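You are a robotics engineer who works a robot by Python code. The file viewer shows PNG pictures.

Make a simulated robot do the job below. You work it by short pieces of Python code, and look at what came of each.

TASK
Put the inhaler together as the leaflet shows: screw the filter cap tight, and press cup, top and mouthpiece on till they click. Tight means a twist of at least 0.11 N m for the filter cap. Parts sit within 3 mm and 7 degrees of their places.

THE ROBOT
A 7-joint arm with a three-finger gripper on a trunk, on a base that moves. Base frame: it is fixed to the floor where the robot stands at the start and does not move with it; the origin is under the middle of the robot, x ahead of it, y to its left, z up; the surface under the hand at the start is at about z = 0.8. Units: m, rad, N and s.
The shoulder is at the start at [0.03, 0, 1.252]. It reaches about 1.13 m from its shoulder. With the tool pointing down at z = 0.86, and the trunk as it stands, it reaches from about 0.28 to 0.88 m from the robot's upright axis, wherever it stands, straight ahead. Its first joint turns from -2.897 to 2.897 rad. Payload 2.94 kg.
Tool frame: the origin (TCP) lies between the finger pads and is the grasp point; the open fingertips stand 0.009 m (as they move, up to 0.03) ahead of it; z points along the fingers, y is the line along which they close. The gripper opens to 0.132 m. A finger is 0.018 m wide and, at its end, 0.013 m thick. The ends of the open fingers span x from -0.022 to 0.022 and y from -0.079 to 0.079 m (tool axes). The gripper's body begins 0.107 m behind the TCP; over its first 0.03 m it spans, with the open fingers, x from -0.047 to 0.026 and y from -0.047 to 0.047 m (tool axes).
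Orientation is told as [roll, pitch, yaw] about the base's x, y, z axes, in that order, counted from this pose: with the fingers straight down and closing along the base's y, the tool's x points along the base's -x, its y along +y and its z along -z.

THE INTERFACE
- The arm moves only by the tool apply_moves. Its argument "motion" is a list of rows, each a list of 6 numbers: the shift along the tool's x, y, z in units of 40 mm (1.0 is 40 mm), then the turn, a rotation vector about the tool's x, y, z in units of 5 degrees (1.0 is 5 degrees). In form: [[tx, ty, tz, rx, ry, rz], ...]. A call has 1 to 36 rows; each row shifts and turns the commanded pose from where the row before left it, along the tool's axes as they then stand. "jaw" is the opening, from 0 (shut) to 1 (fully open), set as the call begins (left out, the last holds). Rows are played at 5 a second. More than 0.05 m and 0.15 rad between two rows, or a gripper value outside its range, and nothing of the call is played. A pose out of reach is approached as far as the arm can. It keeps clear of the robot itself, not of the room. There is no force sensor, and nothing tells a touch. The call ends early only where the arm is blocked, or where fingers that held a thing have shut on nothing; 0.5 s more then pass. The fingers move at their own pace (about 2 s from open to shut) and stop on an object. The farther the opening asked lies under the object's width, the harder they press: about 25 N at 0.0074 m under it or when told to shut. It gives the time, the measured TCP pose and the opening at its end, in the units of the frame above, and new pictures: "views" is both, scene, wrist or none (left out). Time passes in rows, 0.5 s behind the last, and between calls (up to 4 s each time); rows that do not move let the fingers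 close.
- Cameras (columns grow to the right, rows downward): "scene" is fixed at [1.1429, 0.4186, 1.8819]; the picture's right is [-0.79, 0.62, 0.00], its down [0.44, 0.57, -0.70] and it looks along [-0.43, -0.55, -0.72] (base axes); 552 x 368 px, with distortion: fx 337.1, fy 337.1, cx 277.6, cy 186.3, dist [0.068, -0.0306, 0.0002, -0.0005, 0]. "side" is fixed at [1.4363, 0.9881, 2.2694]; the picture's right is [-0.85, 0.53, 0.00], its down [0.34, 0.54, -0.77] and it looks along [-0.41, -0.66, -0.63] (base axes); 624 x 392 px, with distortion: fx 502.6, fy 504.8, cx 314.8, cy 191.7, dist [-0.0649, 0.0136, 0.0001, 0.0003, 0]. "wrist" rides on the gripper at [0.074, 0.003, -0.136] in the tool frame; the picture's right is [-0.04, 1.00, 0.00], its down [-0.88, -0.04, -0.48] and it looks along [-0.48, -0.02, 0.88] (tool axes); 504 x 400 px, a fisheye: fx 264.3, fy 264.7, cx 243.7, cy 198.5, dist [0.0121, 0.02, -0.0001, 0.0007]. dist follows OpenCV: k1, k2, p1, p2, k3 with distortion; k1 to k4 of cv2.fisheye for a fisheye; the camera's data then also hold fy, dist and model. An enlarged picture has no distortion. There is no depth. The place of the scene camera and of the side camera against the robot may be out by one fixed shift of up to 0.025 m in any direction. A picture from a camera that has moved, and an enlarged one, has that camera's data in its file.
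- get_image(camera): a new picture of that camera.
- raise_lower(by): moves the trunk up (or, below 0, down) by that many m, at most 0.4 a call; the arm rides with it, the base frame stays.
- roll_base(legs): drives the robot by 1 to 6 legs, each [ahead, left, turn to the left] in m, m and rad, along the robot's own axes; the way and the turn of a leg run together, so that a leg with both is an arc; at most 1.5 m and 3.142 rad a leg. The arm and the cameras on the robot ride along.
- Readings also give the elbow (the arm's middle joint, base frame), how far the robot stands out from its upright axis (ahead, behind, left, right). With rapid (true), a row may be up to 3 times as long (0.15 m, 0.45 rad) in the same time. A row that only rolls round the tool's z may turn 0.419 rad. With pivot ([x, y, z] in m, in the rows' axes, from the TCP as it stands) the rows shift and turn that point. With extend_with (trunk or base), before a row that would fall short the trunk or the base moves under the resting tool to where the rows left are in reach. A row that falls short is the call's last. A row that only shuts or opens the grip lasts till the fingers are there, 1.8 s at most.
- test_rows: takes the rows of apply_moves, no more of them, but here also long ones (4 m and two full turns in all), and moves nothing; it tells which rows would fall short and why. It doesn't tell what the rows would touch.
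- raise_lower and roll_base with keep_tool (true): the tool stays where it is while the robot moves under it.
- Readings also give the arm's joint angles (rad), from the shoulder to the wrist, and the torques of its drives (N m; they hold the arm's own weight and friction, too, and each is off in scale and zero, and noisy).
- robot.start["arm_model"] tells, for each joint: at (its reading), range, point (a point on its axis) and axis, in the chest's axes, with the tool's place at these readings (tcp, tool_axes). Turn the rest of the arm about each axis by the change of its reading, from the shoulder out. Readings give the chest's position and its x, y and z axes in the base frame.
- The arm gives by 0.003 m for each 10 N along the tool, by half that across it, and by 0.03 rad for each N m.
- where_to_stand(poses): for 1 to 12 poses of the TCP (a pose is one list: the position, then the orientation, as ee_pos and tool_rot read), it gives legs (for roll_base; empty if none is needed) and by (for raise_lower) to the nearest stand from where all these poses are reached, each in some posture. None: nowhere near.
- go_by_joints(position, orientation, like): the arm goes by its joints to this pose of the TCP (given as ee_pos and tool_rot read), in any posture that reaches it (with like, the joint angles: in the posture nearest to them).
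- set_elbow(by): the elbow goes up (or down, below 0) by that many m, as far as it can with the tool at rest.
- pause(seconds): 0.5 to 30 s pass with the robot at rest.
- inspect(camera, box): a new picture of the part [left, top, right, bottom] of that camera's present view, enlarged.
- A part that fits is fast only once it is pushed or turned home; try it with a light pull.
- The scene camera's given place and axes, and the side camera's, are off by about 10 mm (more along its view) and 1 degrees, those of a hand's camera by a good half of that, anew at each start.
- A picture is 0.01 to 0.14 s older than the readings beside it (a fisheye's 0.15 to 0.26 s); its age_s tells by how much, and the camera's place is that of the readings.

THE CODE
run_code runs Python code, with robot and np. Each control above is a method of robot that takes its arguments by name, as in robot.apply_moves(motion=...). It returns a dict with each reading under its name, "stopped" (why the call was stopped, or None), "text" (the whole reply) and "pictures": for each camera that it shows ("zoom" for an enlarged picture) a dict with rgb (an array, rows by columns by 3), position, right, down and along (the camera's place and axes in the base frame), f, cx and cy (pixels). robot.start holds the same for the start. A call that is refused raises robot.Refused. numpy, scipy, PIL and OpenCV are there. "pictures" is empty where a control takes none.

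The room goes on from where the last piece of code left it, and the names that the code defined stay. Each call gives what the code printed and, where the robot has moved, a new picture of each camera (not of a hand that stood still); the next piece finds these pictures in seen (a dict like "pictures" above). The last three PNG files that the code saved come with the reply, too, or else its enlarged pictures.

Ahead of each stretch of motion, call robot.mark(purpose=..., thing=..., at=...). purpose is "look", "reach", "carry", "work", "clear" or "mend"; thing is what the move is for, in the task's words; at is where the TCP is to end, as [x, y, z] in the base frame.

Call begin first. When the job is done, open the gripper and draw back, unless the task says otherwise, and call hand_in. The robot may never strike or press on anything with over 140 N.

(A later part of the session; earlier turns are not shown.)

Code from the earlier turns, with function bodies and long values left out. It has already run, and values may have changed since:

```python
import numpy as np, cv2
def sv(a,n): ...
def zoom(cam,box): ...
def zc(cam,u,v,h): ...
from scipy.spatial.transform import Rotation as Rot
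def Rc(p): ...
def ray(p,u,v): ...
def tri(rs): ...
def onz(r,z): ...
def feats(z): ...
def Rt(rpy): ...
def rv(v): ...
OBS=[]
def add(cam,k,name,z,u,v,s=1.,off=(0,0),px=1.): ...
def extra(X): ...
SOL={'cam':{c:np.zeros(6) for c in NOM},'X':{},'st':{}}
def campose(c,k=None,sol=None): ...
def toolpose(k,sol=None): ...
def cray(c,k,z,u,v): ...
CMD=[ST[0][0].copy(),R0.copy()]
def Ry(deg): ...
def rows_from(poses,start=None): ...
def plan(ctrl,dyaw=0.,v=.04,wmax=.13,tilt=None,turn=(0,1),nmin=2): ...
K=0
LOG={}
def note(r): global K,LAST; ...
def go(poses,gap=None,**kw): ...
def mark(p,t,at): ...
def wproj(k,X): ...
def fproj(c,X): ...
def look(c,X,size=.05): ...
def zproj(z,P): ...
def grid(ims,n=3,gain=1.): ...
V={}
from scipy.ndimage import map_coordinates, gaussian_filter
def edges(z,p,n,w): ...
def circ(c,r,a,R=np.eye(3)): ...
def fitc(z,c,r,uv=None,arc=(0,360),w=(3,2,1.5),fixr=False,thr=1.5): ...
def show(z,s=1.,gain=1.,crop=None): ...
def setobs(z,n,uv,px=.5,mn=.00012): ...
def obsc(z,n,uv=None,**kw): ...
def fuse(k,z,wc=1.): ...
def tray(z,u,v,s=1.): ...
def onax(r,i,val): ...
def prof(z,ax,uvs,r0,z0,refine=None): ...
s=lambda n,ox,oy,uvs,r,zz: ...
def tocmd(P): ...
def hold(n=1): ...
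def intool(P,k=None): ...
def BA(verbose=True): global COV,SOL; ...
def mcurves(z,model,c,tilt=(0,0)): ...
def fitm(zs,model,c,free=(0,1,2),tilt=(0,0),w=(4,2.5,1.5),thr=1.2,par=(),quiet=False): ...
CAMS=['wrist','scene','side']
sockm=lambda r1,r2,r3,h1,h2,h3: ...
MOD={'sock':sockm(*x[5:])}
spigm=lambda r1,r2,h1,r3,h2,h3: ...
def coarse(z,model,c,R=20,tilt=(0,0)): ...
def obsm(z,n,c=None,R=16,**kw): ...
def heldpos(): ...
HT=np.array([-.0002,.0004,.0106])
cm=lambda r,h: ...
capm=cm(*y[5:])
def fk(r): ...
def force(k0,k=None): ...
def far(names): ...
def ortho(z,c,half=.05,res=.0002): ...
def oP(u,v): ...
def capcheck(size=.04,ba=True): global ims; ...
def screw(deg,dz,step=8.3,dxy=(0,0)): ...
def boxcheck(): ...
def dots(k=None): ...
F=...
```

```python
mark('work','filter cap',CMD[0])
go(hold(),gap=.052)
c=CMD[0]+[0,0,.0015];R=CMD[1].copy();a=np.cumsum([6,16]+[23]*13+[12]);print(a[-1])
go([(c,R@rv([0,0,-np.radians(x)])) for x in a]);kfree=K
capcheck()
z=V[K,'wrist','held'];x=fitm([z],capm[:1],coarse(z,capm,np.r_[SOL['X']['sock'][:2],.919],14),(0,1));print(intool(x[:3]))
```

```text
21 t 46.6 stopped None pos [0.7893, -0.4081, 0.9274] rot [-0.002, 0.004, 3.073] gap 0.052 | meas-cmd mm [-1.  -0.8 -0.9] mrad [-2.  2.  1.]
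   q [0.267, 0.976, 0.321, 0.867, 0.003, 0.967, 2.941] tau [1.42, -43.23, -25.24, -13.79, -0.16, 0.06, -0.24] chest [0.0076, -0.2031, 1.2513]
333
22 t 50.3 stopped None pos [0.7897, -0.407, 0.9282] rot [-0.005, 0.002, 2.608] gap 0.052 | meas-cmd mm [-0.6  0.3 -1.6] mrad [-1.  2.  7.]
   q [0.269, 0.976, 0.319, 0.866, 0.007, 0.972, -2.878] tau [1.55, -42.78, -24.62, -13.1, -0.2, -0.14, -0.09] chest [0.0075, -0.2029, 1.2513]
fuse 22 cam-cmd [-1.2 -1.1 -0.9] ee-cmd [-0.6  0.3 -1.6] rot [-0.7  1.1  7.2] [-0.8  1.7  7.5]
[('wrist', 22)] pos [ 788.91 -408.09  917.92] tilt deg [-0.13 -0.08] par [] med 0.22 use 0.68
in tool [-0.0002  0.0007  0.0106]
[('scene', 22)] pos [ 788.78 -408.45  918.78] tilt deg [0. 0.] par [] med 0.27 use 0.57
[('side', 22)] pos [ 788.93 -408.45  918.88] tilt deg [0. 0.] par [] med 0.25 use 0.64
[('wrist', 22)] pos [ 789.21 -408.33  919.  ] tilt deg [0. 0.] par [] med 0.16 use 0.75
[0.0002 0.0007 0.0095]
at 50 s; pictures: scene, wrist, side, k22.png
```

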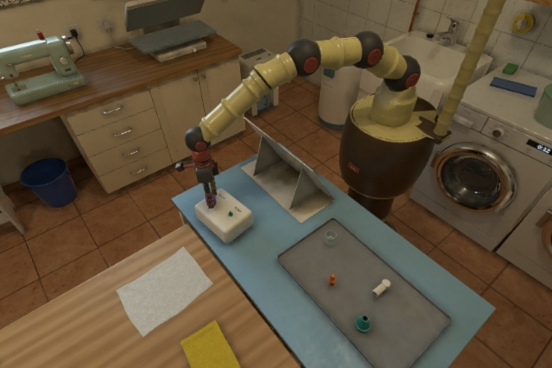

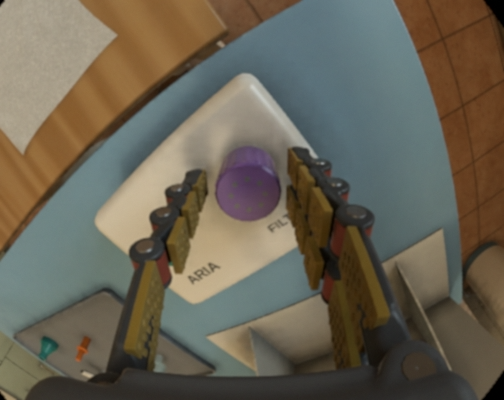

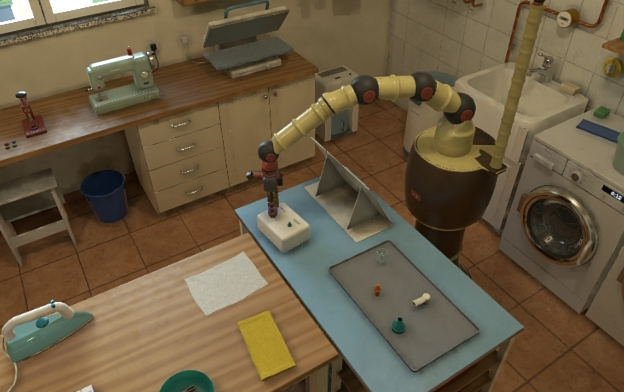

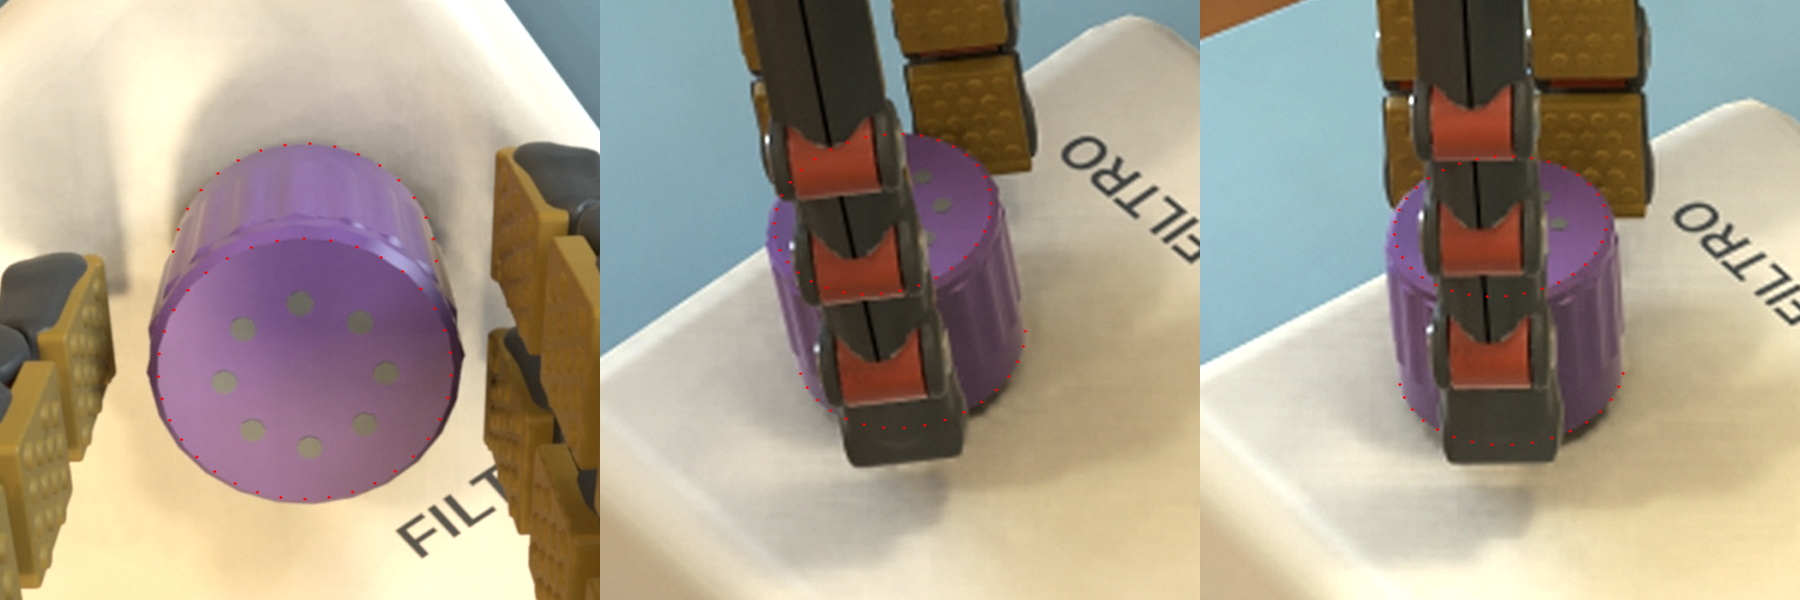

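```python
import os
go(hold(),gap=.0335);capcheck();os.remove(f'k{K}.png');d0=dots();print('dots',d0)
def boxshift():
    out=[]
    for c in CAMS[1:]:
        z=look(c,SOL['X']['spig'],.025);x=fitm([z],MOD['spig'],coarse(z,MOD['spig'],SOL['X']['spig'],20),(0,1),quiet=True);out.append((x[:3]-SOL['X']['spig'])*1e3)
    s=np.mean(out,0);print('   spigot shift',s.round(2));return np.linalg.norm(s)
tot=334
for i in range(8):
    r=go(screw(41,.00042));tot+=41;F=force([13,15,21,22]);capcheck();sl=(dots()-d0+22.5)%45-22.5;print('== total',tot,'slip',sl)
    if boxshift()>.6 or abs(sl)>1 or F[3]>.2 or r['stopped']: break
    if i<7: os.remove(f'k{K}.png')
```

```text
23 t 51.9 stopped None pos [0.7895, -0.4072, 0.9279] rot [-0.007, 0.0, 2.607] gap 0.0378 | meas-cmd mm [-0.8  0.1 -1.9] mrad [2. 2. 6.]
   q [0.269, 0.979, 0.318, 0.86, 0.007, 0.977, -2.88] tau [0.93, -42.96, -26.67, -14.21, -0.13, -0.62, -0.17] chest [0.0072, -0.2031, 1.2513]
fuse 23 cam-cmd [-2.3 -2.  -2.4] ee-cmd [-0.8  0.1 -1.9] rot [1.6 4.6 7.5] [2.  2.4 6.5]
[('wrist', 23)] pos [ 788.95 -408.66  917.04] tilt deg [ 0.06 -0.03] par [] med 0.35 use 0.70
in tool [0.0004 0.0003 0.0106]
[('scene', 23)] pos [ 789.38 -408.45  916.09] tilt deg [0. 0.] par [] med 0.27 use 0.40
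[('side', 23)] pos [ 788.13 -408.45  916.49] tilt deg [0. 0.] par [] med 0.31 use 0.39
dots 20.43387863103378
24 t 53.2 stopped None pos [0.7898, -0.4071, 0.9287] rot [-0.004, -0.005, 1.888] gap 0.0378 | meas-cmd mm [-0.5  0.5 -0.7] mrad [2. 4. 3.]
   q [0.269, 0.983, 0.316, 0.859, 0.009, 0.977, -2.161] tau [1.29, -44.32, -26.22, -13.65, -0.11, -0.88, -0.31] chest [0.0073, -0.203, 1.2513]
   force on tool [-3.3  0.7  0.6] twist -0.13
fuse 24 cam-cmd [-1.9 -1.3 -1.1] ee-cmd [-0.5  0.5 -0.7] rot [1.1 4.6 2.5] [2.  3.7 3. ]
[('wrist', 24)] pos [ 788.82 -408.34  917.88] tilt deg [-0. -0.] par [] med 0.29 use 0.68
in tool [0.0003 0.0004 0.0106]
[('scene', 24)] pos [ 788.82 -408.45  918.41] tilt deg [0. 0.] par [] med 0.24 use 0.77
[('side', 24)] pos [ 788.94 -408.45  918.52] tilt deg [0. 0.] par [] med 0.24 use 0.74
== total 375 slip 0.04328995352643261
   spigot shift [-0.01  0.16  0.  ]
25 t 54.5 stopped None pos [0.7903, -0.4075, 0.9284] rot [-0.005, -0.008, 1.172] gap 0.0378 | meas-cmd mm [ 0.1  0.3 -0.6] mrad [ 1. -2.  3.]
   q [0.271, 0.976, 0.319, 0.867, 0.012, 0.967, -1.449] tau [3.56, -42.86, -24.65, -12.71, -0.68, 0.12, -0.32] chest [0.0079, -0.2026, 1.2513]
   force on tool [0.8 2.3 0.4] twist -0.13
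fuse 25 cam-cmd [ 0.8 -1.1 -1.3] ee-cmd [ 0.1  0.3 -0.6] rot [ 0.8 -3.5  1.8] [ 1.4 -1.7  2.6]
[('wrist', 25)] pos [ 790.29 -408.15  917.41] tilt deg [-0.1  -0.08] par [] med 0.26 use 0.63
in tool [0.0002 0.0004 0.0106]
[('scene', 25)] pos [ 789.05 -408.45  918.37] tilt deg [0. 0.] par [] med 0.23 use 0.91
[('side', 25)] pos [ 788.94 -408.45  918.28] tilt deg [0. 0.] par [] med 0.25 use 0.94
== total 416 slip 0.07639962795780164
   spigot shift [-0.01  0.15  0.  ]
26 t 55.8 stopped None pos [0.7907, -0.4097, 0.9274] rot [-0.001, -0.012, 0.455] gap 0.0378 | meas-cmd mm [ 0.8 -1.8 -1.1] mrad [ 0. -5.  1.]
   q [0.271, 0.974, 0.319, 0.869, 0.012, 0.962, -0.731] tau [2.23, -42.37, -24.39, -11.94, -0.73, 0.46, -0.17] chest [0.01, -0.2031, 1.2508]
   force on tool [2.  1.7 0.4] twist -0.04
fuse 26 cam-cmd [ 1.5 -0.6 -0.2] ee-cmd [ 0.8 -1.8 -1.1] rot [ 2.7 -4.1  1.5] [ 0.4 -5.2  1.2]
[('wrist', 26)] pos [ 790.92 -408.59  917.25] tilt deg [0.01 0.01] par [] med 0.29 use 0.65
in tool [0.     0.0005 0.0106]
[('scene', 26)] pos [ 789.   -408.45  917.94] tilt deg [0. 0.] par [] med 0.26 use 0.62
[('side', 26)] pos [ 789.09 -408.45  917.82] tilt deg [0. 0.] par [] med 0.21 use 0.60
== total 457 slip -0.17715916238610419
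   spigot shift [-0.01  0.15  0.  ]
27 t 57.2 stopped None pos [0.7904, -0.4102, 0.927] rot [0.003, -0.006, -0.262] gap 0.0378 | meas-cmd mm [ 0.8 -2.4 -1.1] mrad [-3. -1. -0.]
   q [0.271, 0.977, 0.316, 0.867, 0.007, 0.967, -0.01] tau [1.96, -41.13, -22.32, -10.88, -0.43, 0.99, -0.15] chest [0.0102, -0.2032, 1.2508]
   force on tool [3.6 0.2 1.6] twist 0.0
fuse 27 cam-cmd [ 0.6 -1.8 -1.4] ee-cmd [ 0.8 -2.4 -1.1] rot [-1.6  1.4  0.2] [-2.7 -0.6 -0.2]
[('wrist', 27)] pos [ 790.57 -409.37  916.28] tilt deg [0.14 0.18] par [] med 0.29 use 0.60
in tool [-0.0001  0.0006  0.0106]
[('scene', 27)] pos [ 789.5  -408.45  916.72] tilt deg [0. 0.] par [] med 0.63 use 0.25
[('side', 27)] pos [ 788.36 -408.45  917.39] tilt deg [0. 0.] par [] med 0.36 use 0.41
== total 498 slip -0.543098821573011
   spigot shift [-0.01  0.15  0.  ]
28 t 58.6 stopped None pos [0.7892, -0.4089, 0.926] rot [0.004, -0.005, -0.977] gap 0.0378 | meas-cmd mm [-0.3 -1.3 -1.7] mrad [-6. -0.  0.]
   q [0.269, 0.976, 0.318, 0.871, 0.0, 0.963, 0.71] tau [0.82, -40.33, -23.05, -11.33, -0.01, 0.8, -0.15] chest [0.0099, -0.2034, 1.2508]
   force on tool [ 2.3 -1.2  2. ] twist 0.01
fuse 28 cam-cmd [ 0.  -1.9 -1.5] ee-cmd [-0.3 -1.3 -1.7] rot [-5.  -0.7 -0.4] [-5.9 -0.1  0.4]
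[('wrist', 28)] pos [ 790.02 -408.95  915.48] tilt deg [0.01 0.03] par [] med 0.29 use 0.58
in tool [-0.0002  0.0006  0.0106]
[('scene', 28)] pos [ 790.06 -408.45  916.47] tilt deg [0. 0.] par [] med 0.50 use 0.46
[('side', 28)] pos [ 789.53 -408.45  915.04] tilt deg [0. 0.] par [] med 0.35 use 0.42
== total 539 slip -0.5479198198777624
   spigot shift [-0.02  0.15  0.  ]
29 t 60.0 stopped None pos [0.7887, -0.4087, 0.9256] rot [0.006, 0.004, -1.691] gap 0.0378 | meas-cmd mm [-0.8 -1.5 -1.7] mrad [-1. -0.  2.]
   q [0.269, 0.976, 0.318, 0.873, 0.003, 0.963, 1.422] tau [0.65, -40.88, -22.35, -10.77, 0.07, 0.57, -0.11] chest [0.0099, -0.2035, 1.2508]
   force on tool [ 1.6 -1.3  2.7] twist 0.05
fuse 29 cam-cmd [-0.8 -3.4 -0.8] ee-cmd [-0.8 -1.5 -1.7] rot [-4.7 -0.6  2. ] [-0.8 -0.4  2. ]
[('wrist', 29)] pos [ 789.38 -409.84  915.42] tilt deg [ 0.06 -0.04] par [] med 0.28 use 0.58
in tool [-0.0001  0.0006  0.0106]
[('scene', 29)] pos [ 788.75 -408.45  916.66] tilt deg [0. 0.] par [] med 0.15 use 0.65
[('side', 29)] pos [ 788.85 -408.45  916.69] tilt deg [0. 0.] par [] med 0.19 use 0.76
== total 580 slip -0.6530904952738545
   spigot shift [-0.02  0.15  0.  ]
30 t 61.4 stopped None pos [0.7888, -0.4082, 0.9256] rot [0.003, 0.004, -2.408] gap 0.0378 | meas-cmd mm [-1.  -1.1 -1.3] mrad [-4.  1.  1.]
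   q [0.269, 0.979, 0.316, 0.871, 0.003, 0.963, 2.138] tau [0.66, -40.37, -23.03, -11.52, -0.03, 0.28, -0.14] chest [0.0082, -0.2023, 1.2503]
   force on tool [ 0.5 -0.7  3.1] twist 0.01
fuse 30 cam-cmd [-0.6 -1.6 -0.3] ee-cmd [-1.  -1.1 -1.3] rot [-4.4  0.3  0.7] [-3.6  1.   0.5]
[('wrist', 30)] pos [ 789.26 -408.79  915.5 ] tilt deg [-0.14 -0.2 ] par [] med 0.21 use 0.46
in tool [-0.0001  0.0004  0.0106]
[('scene', 30)] pos [ 788.85 -408.45  916.33] tilt deg [0. 0.] par [] med 0.22 use 0.74
[('side', 30)] pos [ 788.92 -408.45  916.43] tilt deg [0. 0.] par [] med 0.21 use 0.81
== total 621 slip -0.6843203783452338
   spigot shift [-0.    0.16  0.  ]
31 t 62.8 stopped None pos [0.789, -0.4078, 0.9252] rot [0.0, 0.005, -3.118] gap 0.0378 | meas-cmd mm [-1.1 -0.7 -1.2] mrad [-4.  1.  6.]
   q [0.269, 0.981, 0.316, 0.871, 0.003, 0.965, 2.85] tau [1.01, -39.5, -23.56, -11.85, 0.14, 0.37, -0.19] chest [0.008, -0.2024, 1.2504]
   force on tool [ 0.5 -1.1  3.1] twist 0.0
fuse 31 cam-cmd [-0.3 -1.8 -0.9] ee-cmd [-1.1 -0.7 -1.2] rot [-4.7  0.9  6.5] [-3.9  1.   6.1]
[('wrist', 31)] pos [ 789.33 -408.85  914.76] tilt deg [ 0.01 -0.2 ] par [] med 0.22 use 0.59
in tool [-0.0002  0.0005  0.0106]
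[('scene', 31)] pos [ 788.93 -408.45  916.12] tilt deg [0. 0.] par [] med 0.22 use 0.66
[('side', 31)] pos [ 788.93 -408.45  916.15] tilt deg [0. 0.] par [] med 0.06 use 0.60
== total 662 slip -0.6025872929181197
   spigot shift [-0.01  0.16  0.  ]
at 63 s; pictures: scene, wrist, side, k31.png
```

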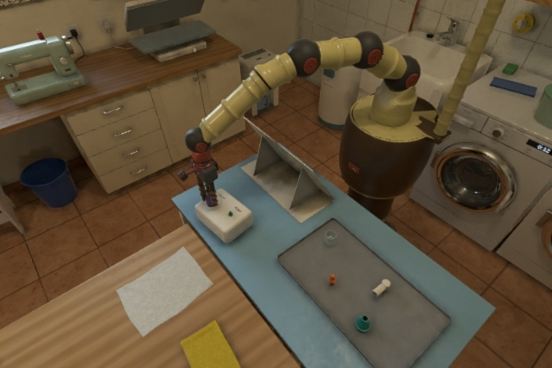

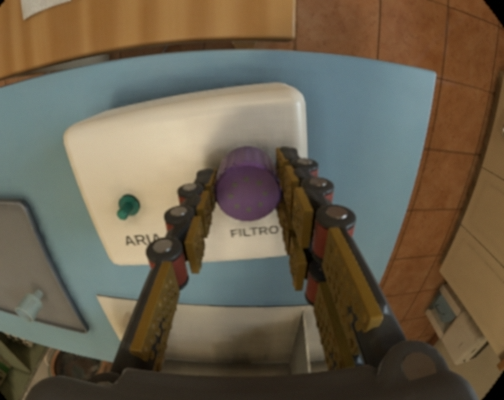

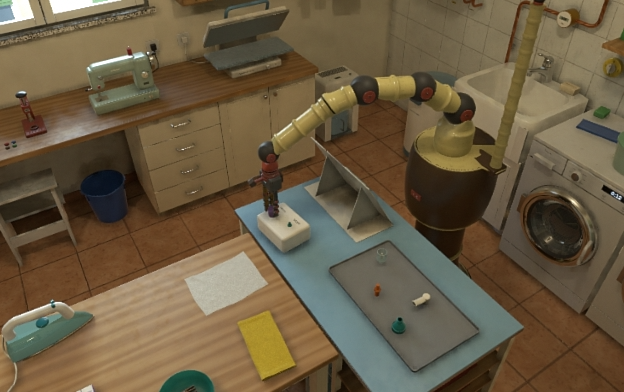

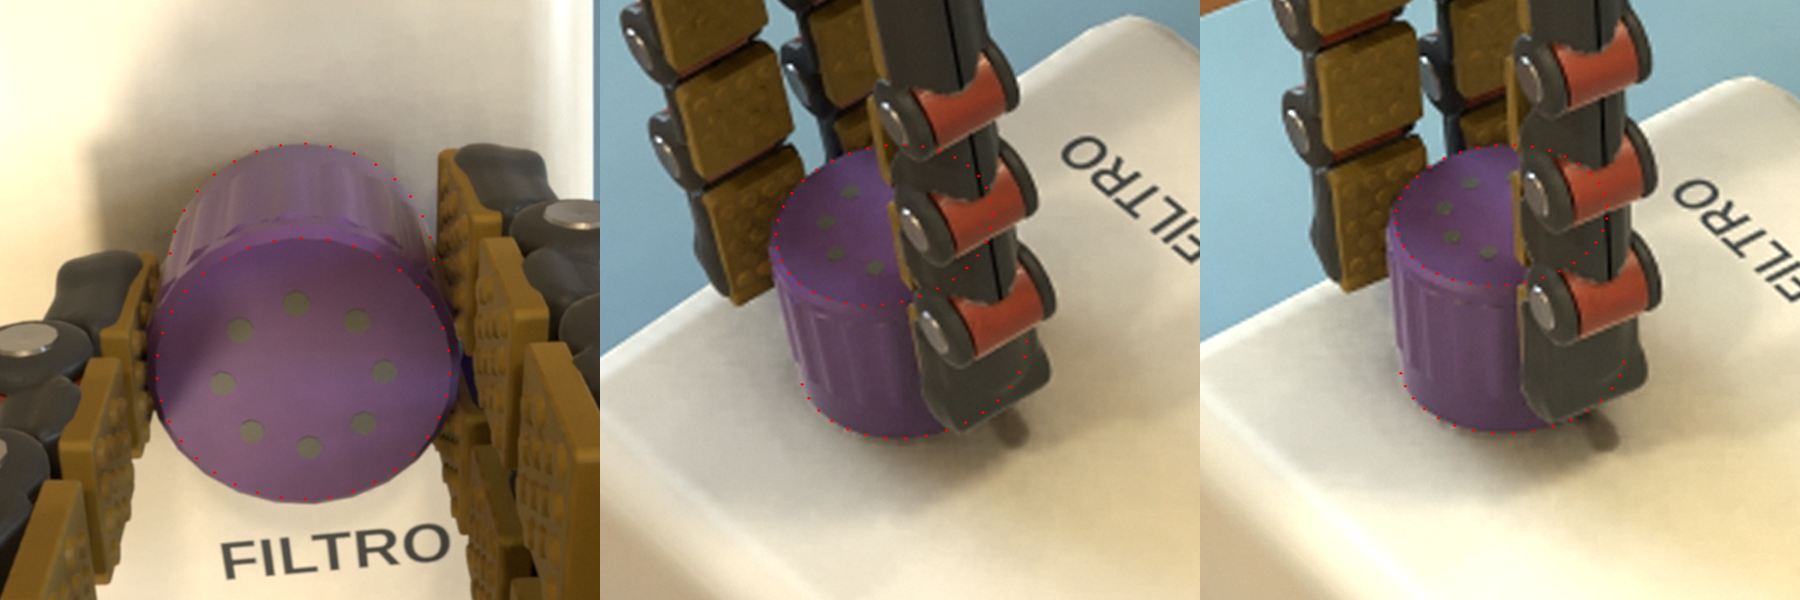

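```python
mark('work','filter cap',CMD[0])
go(hold(),gap=.052);k1=K
c=CMD[0]+CMD[1]@HT*[1,1,0]*2+[0,0,.0005];R=CMD[1].copy();a=np.cumsum([7]+[23]*7+[12])
go([(c,R@rv([0,0,-np.radians(x)])) for x in a]);k2=K
go(hold(),gap=.0335);capcheck();os.remove(f'k{K}.png');d0=dots();print('dots',d0)
for i,deg in enumerate([66,16,16,16]):
    r=go(screw(deg,.0007 if i==0 else 0));tot+=deg;F=force([21,22,k1,k2]);capcheck();sl=(dots()-d0+22.5)%45-22.5;print('== total',tot,'slip',sl)
    if boxshift()>.6 or abs(sl)>1.5 or F[3]>.2 or r['stopped']: break
    if i<3: os.remove(f'k{K}.png')
```

```text
32 t 63.8 stopped None pos [0.7889, -0.4064, 0.9249] rot [0.0, 0.004, -3.118] gap 0.0523 | meas-cmd mm [-1.2  0.7 -1.5] mrad [-4.  2.  6.]
   q [0.269, 0.981, 0.316, 0.871, 0.005, 0.963, 2.85] tau [1.68, -43.51, -25.09, -13.07, -0.19, 0.0, -0.16] chest [0.0083, -0.2023, 1.2503]
33 t 66.3 stopped None pos [0.7887, -0.4067, 0.9253] rot [0.006, -0.003, 0.022] gap 0.0523 | meas-cmd mm [-1.1  1.1 -1.6] mrad [2. 3. 5.]
   q [0.269, 0.981, 0.316, 0.871, 0.009, 0.967, -0.295] tau [2.11, -43.09, -25.33, -13.96, -0.06, -0.08, -0.1] chest [0.0083, -0.2022, 1.2503]
34 t 67.8 stopped None pos [0.7886, -0.4088, 0.9238] rot [0.005, 0.0, 0.025] gap 0.038 | meas-cmd mm [-1.2 -1.  -3.1] mrad [1. 6. 8.]
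   q [0.269, 0.984, 0.314, 0.866, 0.007, 0.97, -0.295] tau [-1.45, -42.96, -25.41, -13.22, 0.52, 0.09, -0.1] chest [0.0087, -0.2044, 1.2523]
fuse 34 cam-cmd [-1.4 -2.  -3. ] ee-cmd [-1.2 -1.  -3.1] rot [1.6 7.6 7.6] [1.  6.1 7.6]
[('wrist', 34)] pos [ 790.08 -410.09  913.27] tilt deg [ 0.69 -0.48] par [] med 0.28 use 0.25
in tool [-0.0016 -0.0009  0.0106]
[('scene', 34)] pos [ 789.66 -408.45  913.94] tilt deg [0. 0.] par [] med 0.36 use 0.32
[('side', 34)] pos [ 789.55 -408.45  913.81] tilt deg [0. 0.] par [] med 0.44 use 0.39
dots -2.3902801842283674
35 t 69.9 stopped None pos [0.7874, -0.4073, 0.9247] rot [0.001, 0.001, -1.125] gap 0.038 | meas-cmd mm [-2.2  0.1 -1.5] mrad [-3.  6.  9.]
   q [0.267, 0.981, 0.316, 0.873, 0.005, 0.965, 0.859] tau [3.19, -42.54, -25.77, -13.32, -0.42, -0.01, 0.03] chest [0.0082, -0.2035, 1.2504]
   force on tool [0.5 1.6 0. ] twist 0.18
fuse 35 cam-cmd [-1.3  0.6 -2.8] ee-cmd [-2.2  0.1 -1.5] rot [-1.7  4.3  6.1] [-2.7  5.5  9.5]
[('wrist', 35)] pos [ 789.75 -407.09  913.45] tilt deg [-0.81 -0.18] par [] med 0.30 use 0.24
in tool [-0.0009  0.0017  0.0106]
[('scene', 35)] pos [ 789.52 -408.45  914.92] tilt deg [0. 0.] par [] med 0.48 use 0.39
[('side', 35)] pos [ 789.73 -408.45  914.52] tilt deg [0. 0.] par [] med 0.60 use 0.25
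== total 728 slip -6.268002609370285
   spigot shift [-0.01  0.15  0.  ]
at 70 s; pictures: scene, wrist, side, k35.png
```

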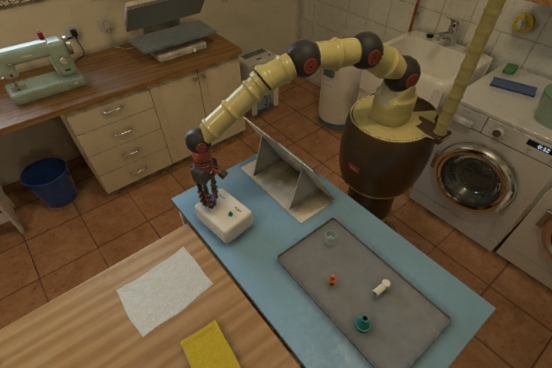

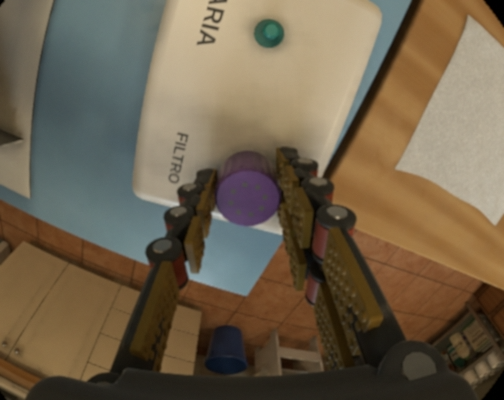

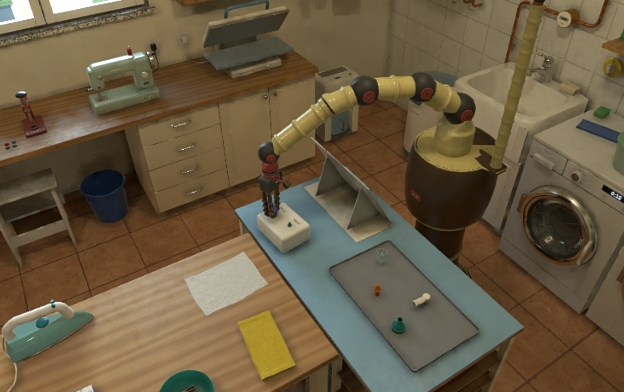

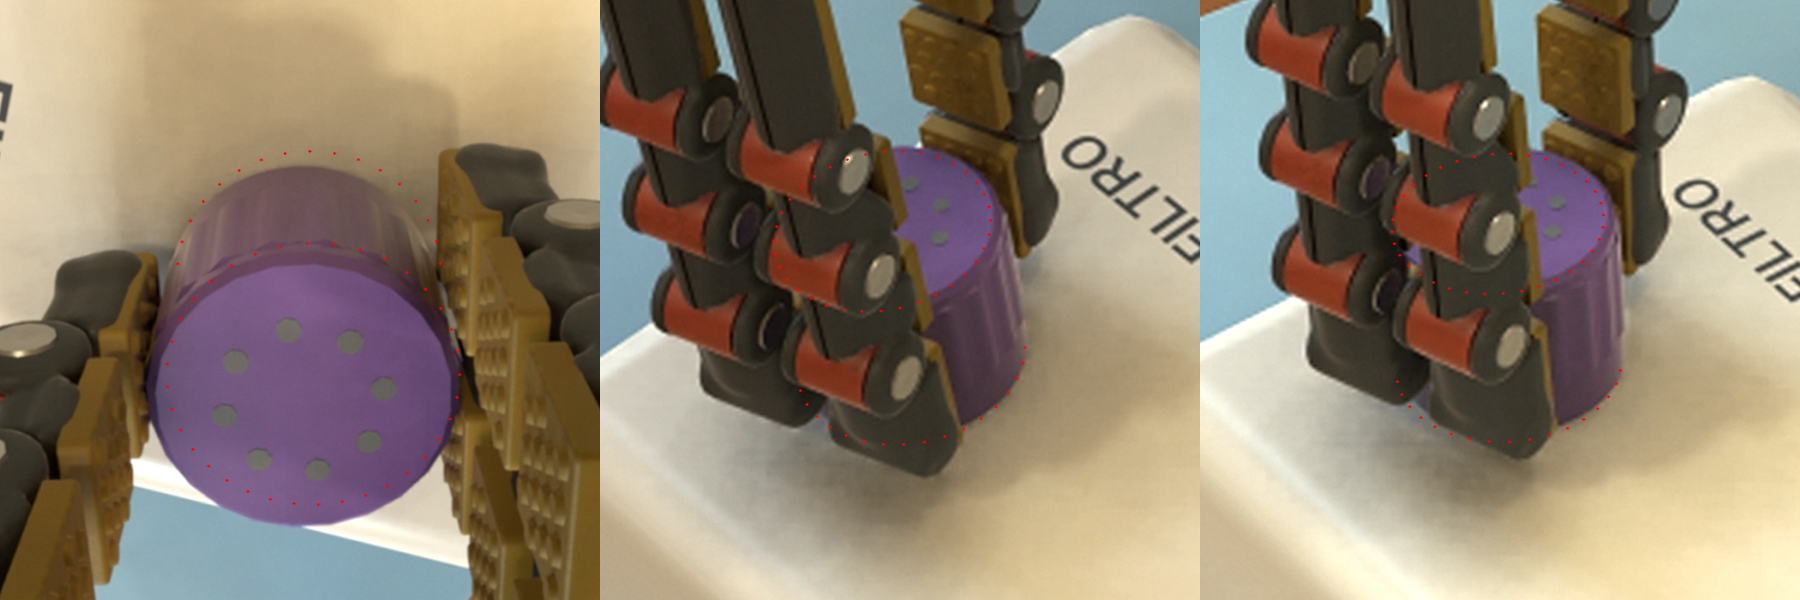

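```python
def dotfit(z,zt):
    im=z['rgb'].astype(float);g=im[...,1]/(im.sum(-1)+1);pur=gaussian_filter(g,1)<.27
    from scipy import ndimage as ni
    holes=ni.binary_fill_holes(pur)&~pur;l,n=ni.label(holes);P=[]
    for i in range(1,n+1):
        s=(l==i).sum()
        if 100<s<900: v,u=ni.center_of_mass(l==i);P.append(intool(onz(cray('wrist',z['k'],z,u,v),zt),z['k']))
    P=np.array(P);c=P.mean(0);d=P-c;a=np.arctan2(d[:,1],d[:,0]);ang=np.degrees(np.angle(np.exp(8j*a).sum()))/8
    print(z['k'],len(P),'centre',(c*1e3).round(2),'r %.2f'%(np.hypot(d[:,0],d[:,1]).mean()*1e3),'angle %.2f'%ang);return ang
for k,zt in [(16,.9217),(22,.919),(23,.919),(25,.9183),(27,.9176),(29,.9167),(31,.9161),(34,.9161),(35,.9156)]:
    try: dotfit(V[k,'wrist','held'],zt)
    except Exception as e: print(k,e)
for k in(34,35): V[k,'wrist','held']['ov']=[]
sv(grid([show(V[k,'wrist','held'],1.2,1.4) for k in(31,34,35)]),'g.png')
print([LOG[k]['r']['joint torques'][6] for k in LOG])
```

```text
16 2 centre [ 9.21  0.91 10.05] r 3.85 angle 3.36
22 3 centre [8.15 0.48 9.54] r 5.45 angle -1.30
23 3 centre [9.16 0.08 8.63] r 5.43 angle -1.66
25 9 centre [2.75 0.17 9.69] r 11.11 angle -2.72
27 2 centre [-8.37 -2.59  9.31] r 3.86 angle 19.99
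29 5 centre [ 3.47 -2.96  9.3 ] r 8.46 angle 19.71
code41:8: RuntimeWarning: Mean of empty slice.
  P=np.array(P);c=P.mean(0);d=P-c;a=np.arctan2(d[:,1],d[:,0]);ang=np.degrees(np.angle(np.exp(8j*a).sum()))/8
numpy/_core/_methods.py:144: RuntimeWarning: invalid value encountered in scalar divide
  ret = ret.dtype.type(ret / rcount)
31 too many indices for array: array is 1-dimensional, but 2 were indexed
34 too many indices for array: array is 1-dimensional, but 2 were indexed
35 8 centre [-2.75  0.41  8.45] r 10.03 angle -8.81
[-0.21, -0.18, -0.16, -0.07, -0.12, -0.15, -0.18, -0.17, -0.21, -0.24, -0.15, -0.11, -0.12, -0.17, -0.12, -0.11, -0.23, -0.07, -0.08, -0.25, -0.24, -0.09, -0.17, -0.31, -0.32, -0.17, -0.15, -0.15, -0.11, -0.14, -0.19, -0.16, -0.1, -0.1, 0.03]
at 70 s; pictures: g.png
```

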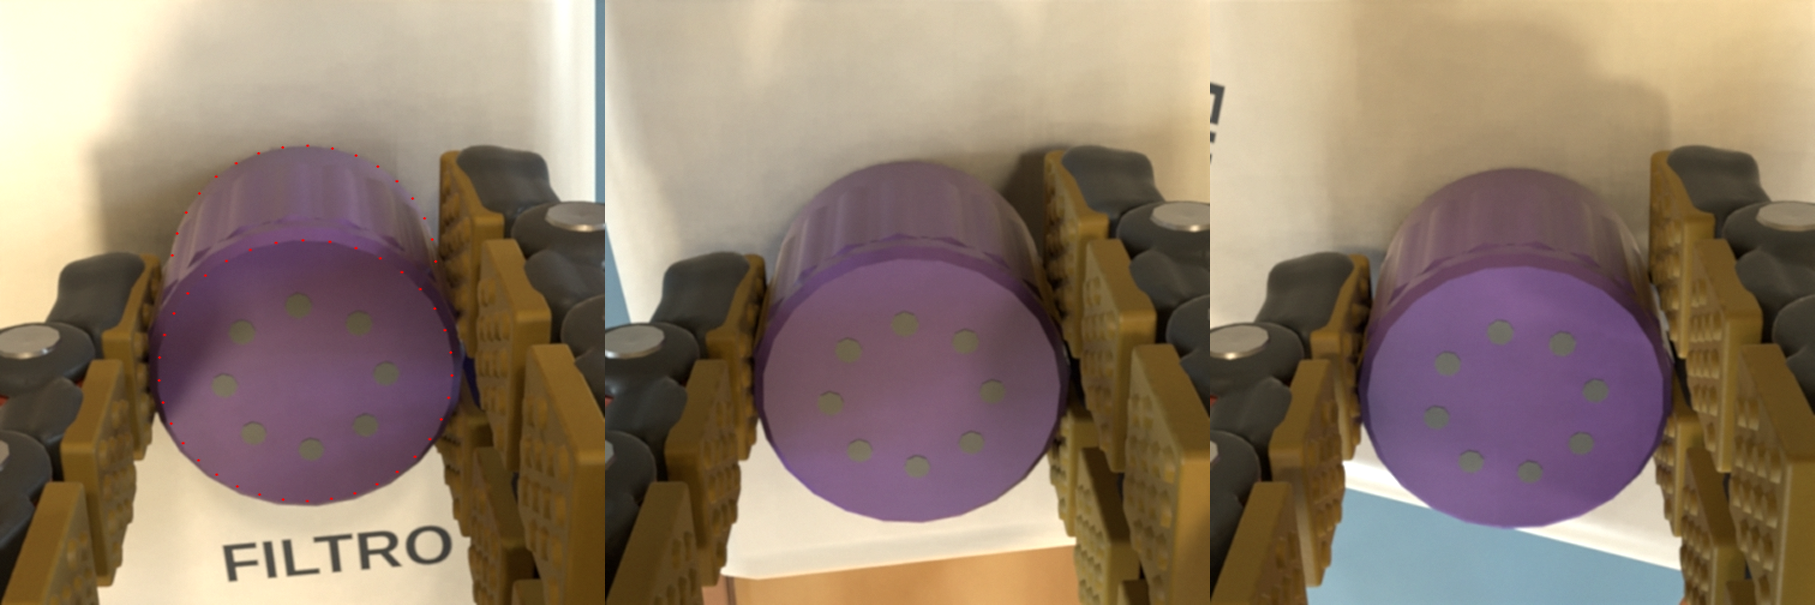

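```python
HT=np.array([-.0022,.0004,.0088])
go(screw(6,0,step=1.5),gap=.0305);F=force([21,22,k1,k2])
V[K,'wrist','held']=z=look('wrist',heldpos()-[0,0,.02],.04);fuse(K,z,0);dotfit(z,.9156);boxshift()
ims=[show(z,1,1.4)]
for c in CAMS[1:]:
    z=look(c,heldpos()-[0,0,.02],.04);fitm([z],capm,np.r_[SOL['X']['sock'][:2],.9156],(0,2));ims.append(show(z,1.5,1.4,252))
sv(grid(ims),'h.png')
print(np.mean([LOG[k]['r']['joint torques'][6] for k in range(1,35)]))
```

```text
36 t 71.0 stopped None pos [0.7892, -0.4056, 0.9232] rot [0.001, 0.007, -1.22] gap 0.0375 | meas-cmd mm [-0.6  1.7 -3. ] mrad [ 3.  7. 19.]
   q [0.269, 0.984, 0.312, 0.867, 0.01, 0.972, 0.944] tau [4.22, -43.03, -24.97, -13.36, -0.66, -0.59, 0.24] chest [0.0083, -0.203, 1.2504]
   force on tool [-1.   3.5  1.5] twist 0.37
fuse 36 cam-cmd [-1.4  0.3 -2.2] ee-cmd [-0.6  1.7 -3. ] rot [ 4.8  6.2 21.6] [ 2.9  7.4 19.2]
36 6 centre [-3.9   3.06  7.99] r 9.32 angle 9.71
   spigot shift [0.25 0.04 0.  ]
[('scene', 36)] pos [ 789.12 -408.45  916.09] tilt deg [0. 0.] par [] med 0.22 use 0.63
[('side', 36)] pos [ 788.97 -408.45  915.74] tilt deg [0. 0.] par [] med 0.24 use 0.60
-0.16176470588235295
at 71 s; pictures: scene, wrist, side, h.png
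```

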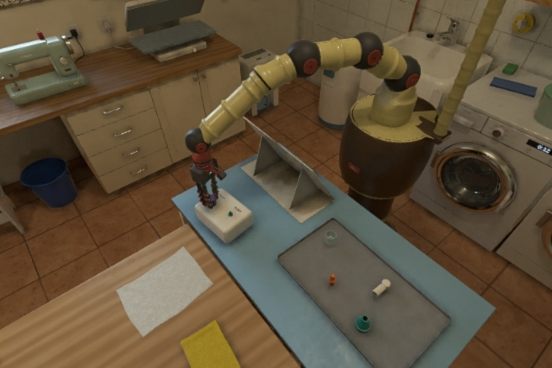

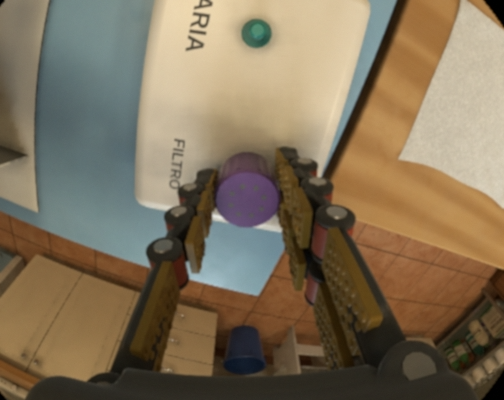

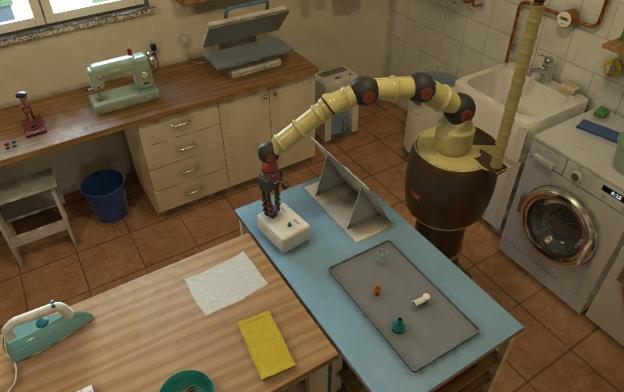

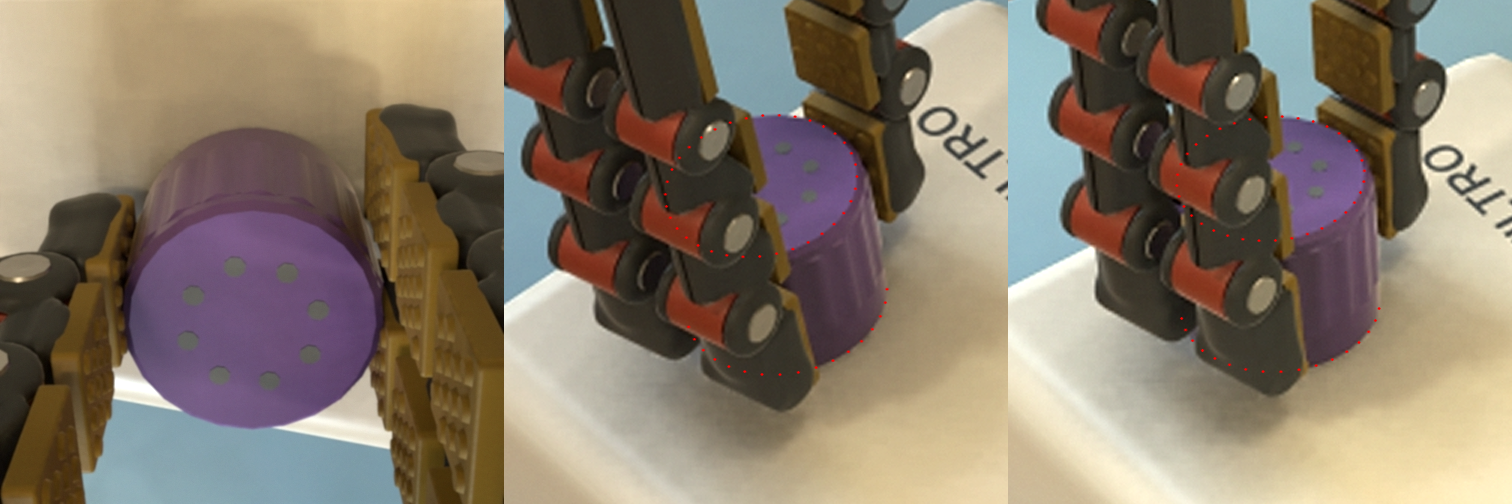

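```python
mark('clear','filter cap',CMD[0]+[0,0,.05])
go(hold(),gap=.056)
OFF=np.array([-.0015,-.0008,0.]);tg=SOL['X']['cup']+[0,0,.055]-OFF
def level(world=(0,0,0)):
    zt=CMD[1][:,2];return np.cross(zt,rv(world)@[0,0,-1])
def cyaw(): return np.degrees(np.arctan2(-CMD[1][1,0],-CMD[1][0,0]))
def turnto(deg,world=(0,0,0)):
    dy=deg-cyaw();zt=(rv([0,0,np.radians(dy)])@CMD[1])[:,2];return dict(dyaw=dy,tilt=np.cross(zt,rv(world)@[0,0,-1]))
def gosafe(pl,**kw):
    t=robot.test_rows(motion=rows_from(pl))['text'];assert 'every row' in t,t;return go(pl,**kw)
mark('reach','cup',SOL['X']['cup']+[0,0,.012])
pl=plan([CMD[0]+[0,0,.09],[.72,-.06,1.02],tg+[0,0,.06],tg],turn=(.1,.95),**turnto(5));print(np.array([p for p,_ in pl]).round(3))
gosafe(pl)
for c in CAMS: V[K,c,'cup']=look(c,SOL['X']['cup']-[0,0,.02],.038)
fuse(K,V[K,'wrist','cup'],0)
ims=[show(V[K,c,'cup'],1 if c=='wrist' else 1.4,1.4,252) for c in CAMS]
for c in CAMS[1:]:
    V[K,c,'capon']=z=look(c,SOL['X']['sock'],.04);fitm([z],capm,np.r_[SOL['X']['sock'][:2],.9156],(0,2));ims.append(show(z,1.5,1.2,252))
boxshift();sv(grid(ims),'i.png')
```

```text
37 t 72.0 stopped None pos [0.7891, -0.4065, 0.9244] rot [0.006, 0.0, -1.235] gap 0.0559 | meas-cmd mm [-0.7  0.8 -1.8] mrad [-2.  0.  4.]
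   q [0.269, 0.979, 0.318, 0.874, 0.005, 0.96, 0.965] tau [0.92, -42.85, -24.99, -12.81, -0.2, -0.22, -0.11] chest [0.0081, -0.2039, 1.2504]
[[ 0.79  -0.406  0.939]
 [ 0.788 -0.397  0.964]
 [ 0.782 -0.37   0.991]
 [ 0.775 -0.334  1.006]
 [ 0.767 -0.296  1.014]
 [ 0.76  -0.257  1.017]
 [ 0.752 -0.218  1.018]
 [ 0.742 -0.18   1.018]
 [ 0.728 -0.143  1.017]
 [ 0.71  -0.108  1.015]
 [ 0.686 -0.077  1.011]
 [ 0.656 -0.053  1.004]
 [ 0.619 -0.04   0.996]
 [ 0.582 -0.033  0.984]
 [ 0.549 -0.026  0.965]
 [ 0.53  -0.022  0.942]
 [ 0.524 -0.021  0.923]
 [ 0.524 -0.021  0.914]]
38 t 76.9 stopped None pos [0.5209, -0.0236, 0.9121] rot [0.002, -0.001, 0.088] gap 0.0559 | meas-cmd mm [-2.6 -2.5 -1.5] mrad [ 2. -1.  1.]
   q [-0.347, 0.365, 0.693, 1.62, 0.002, 0.461, 0.258] tau [1.11, -28.48, -19.48, -7.95, -0.11, 0.17, -0.24] chest [0.005, -0.1988, 1.2512]
fuse 38 cam-cmd [-2.6 -1.5 -1.3] ee-cmd [-2.6 -2.5 -1.5] rot [0.3 0.9 1.1] [ 2.1 -0.8  0.7]
[('scene', 38)] pos [ 788.93 -408.45  915.76] tilt deg [0. 0.] par [] med 0.25 use 0.87
[('side', 38)] pos [ 789.04 -408.45  915.85] tilt deg [0. 0.] par [] med 0.22 use 0.94
   spigot shift [0.26 0.03 0.  ]
at 77 s; pictures: scene, wrist, side, i.png
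```

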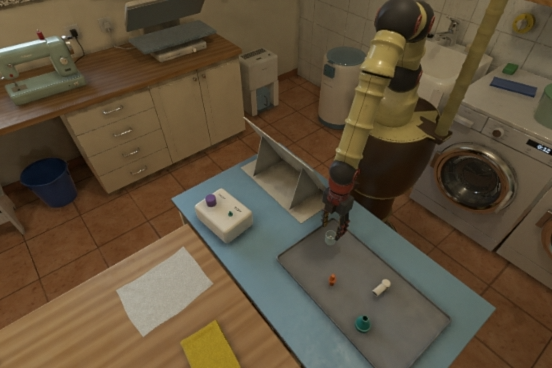

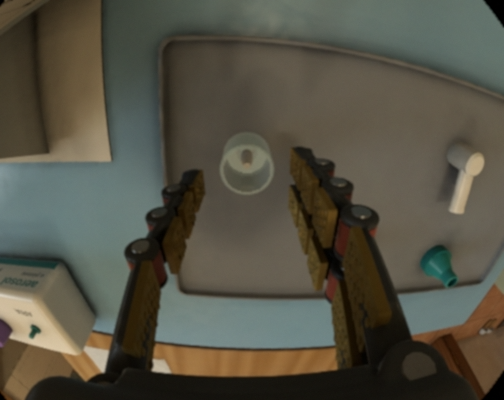

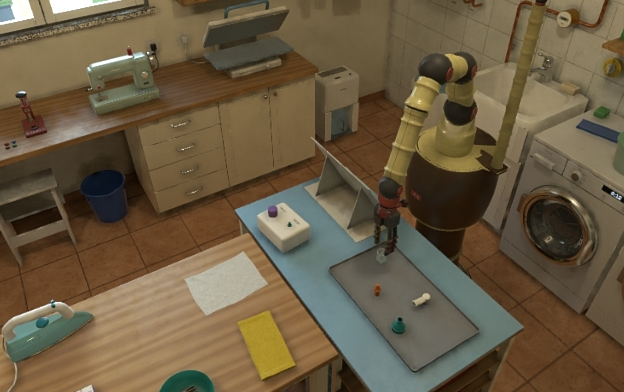

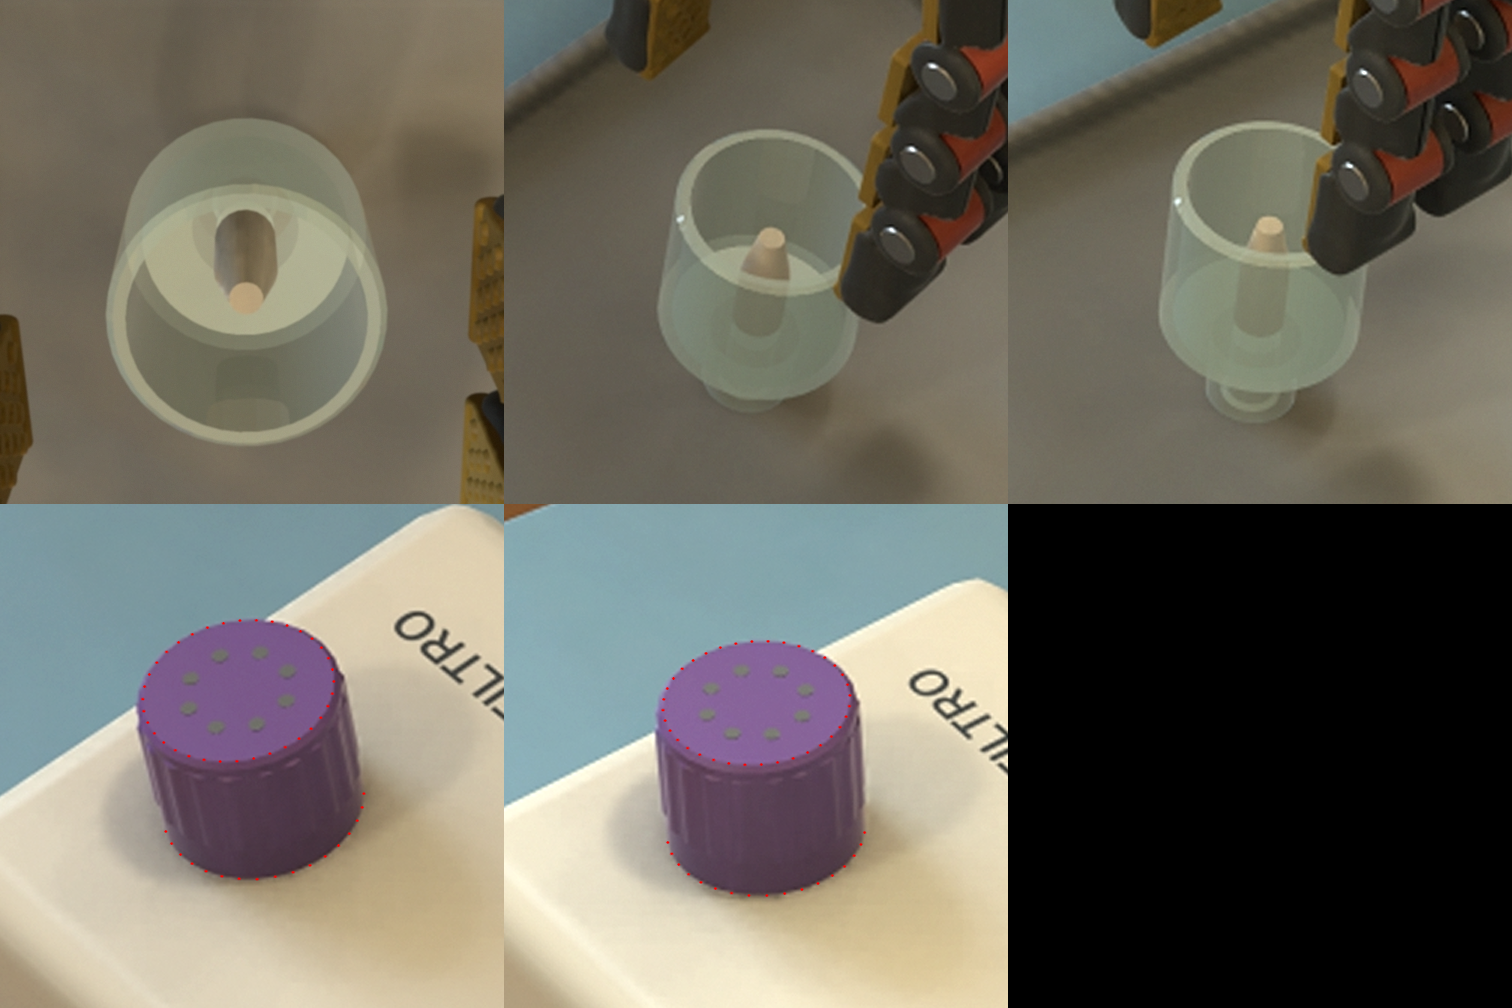

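```python
cupf=lambda ri,ro,hb,rn,hn,rs:[('full',ri,0),('near',ro,hb),('side',ro,-.003,-.033),('full',rn,hn),('side',rs,-.02,-.03)]
par=[.0172,.0199,-.035,.0025,-.012,.0052];c0=SOL['X']['cup'].copy()
for c in CAMS:
    z=V[K,c,'cup'];m=[('full',.0172,0),('full',.0195,0)];cc=coarse(z,m,c0,12);q=fitc(z,cc,.0172);print(c,q);setobs(z,'cup',q[2])
OBS[:]=[o for o in OBS if not(o[2]=='cup' and o[1]<K)]
ims=[];far(['mouth','top']);BA(['cup','spig'])
x=fitm([V[K,c,'cup'] for c in CAMS],cupf,SOL['X']['cup'],(),par=par,w=(7,4,2,1.5));cupm=cupf(*x[5:]);MOD['cup']=cupm
y=fitm([V[K,c,'cup'] for c in CAMS[1:]],lambda r,h:[((-60,60),r,h)],SOL['X']['cup'],(),par=[.0093,-.057]);stem=[((-70,70),y[5],y[6])]
for c in CAMS: z=V[K,c,'cup'];z['ov']=mcurves(z,cupm+stem,SOL['X']['cup'])
sv(grid([show(V[K,c,'cup'],1.2 if c=='wrist' else 2,1.4,252) for c in CAMS]+ims),'j.png');print(intool(SOL['X']['cup']),toolpose(K)[0]-CMD[0],Rot.from_matrix(toolpose(K)[1]@CMD[1].T).as_rotvec())
```

```text
wrist (array([ 0.5239, -0.0226,  0.8586]), np.float64(0.017388956371682248), array([246.1324, 323.592 ]), np.float64(0.10997625551981416), np.float64(0.8888888888888888))
scene (array([ 0.5213, -0.0222,  0.8586]), np.float64(0.017153118520907597), array([290.683 , 154.0766]), np.float64(0.24010532242920676), np.float64(0.7777777777777778))
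side (array([ 0.5211, -0.0228,  0.8586]), np.float64(0.01711777789421805), array([321.7347, 149.1903]), np.float64(0.37032140225252586), np.float64(0.7))
wrist 38 mouth [0.5067 0.2195 0.8388] r 10.97 [223.5 271.2] rms 0.76 use 0.62
wrist 38 top [0.66   0.2561 0.8547] r 7.94 [231.3 248.3] rms 0.06 use 1.00
rms 0.32 bad [] base [0.     0.0002 0.0007]
wrist [-0.0023 -0.0012  0.0086  0.0009 -0.0038 -0.0067] [0.0003 0.0002 0.0007 0.0011 0.0008 0.001 ]
spig [ 0.7629 -0.316   0.901 ] [0.0003 0.0003 0.0007]
cup [ 0.5224 -0.0221  0.8606] [0.0004 0.0005 0.0008]
[('wrist', 38), ('scene', 38), ('side', 38)] pos [522.36 -22.14 860.56] tilt deg [0. 0.] par [ 17.15  19.98 -36.87   2.52  -9.94   4.94] med 0.25 use 0.90
[('scene', 38), ('side', 38)] pos [522.36 -22.14 860.56] tilt deg [0. 0.] par [  9.51 -57.21] med 0.50 use 1.00
[-0.0019  0.0003  0.0511] [-0.0031 -0.0015 -0.002 ] [ 0.0008 -0.      0.0004]
at 77 s; pictures: j.png
```

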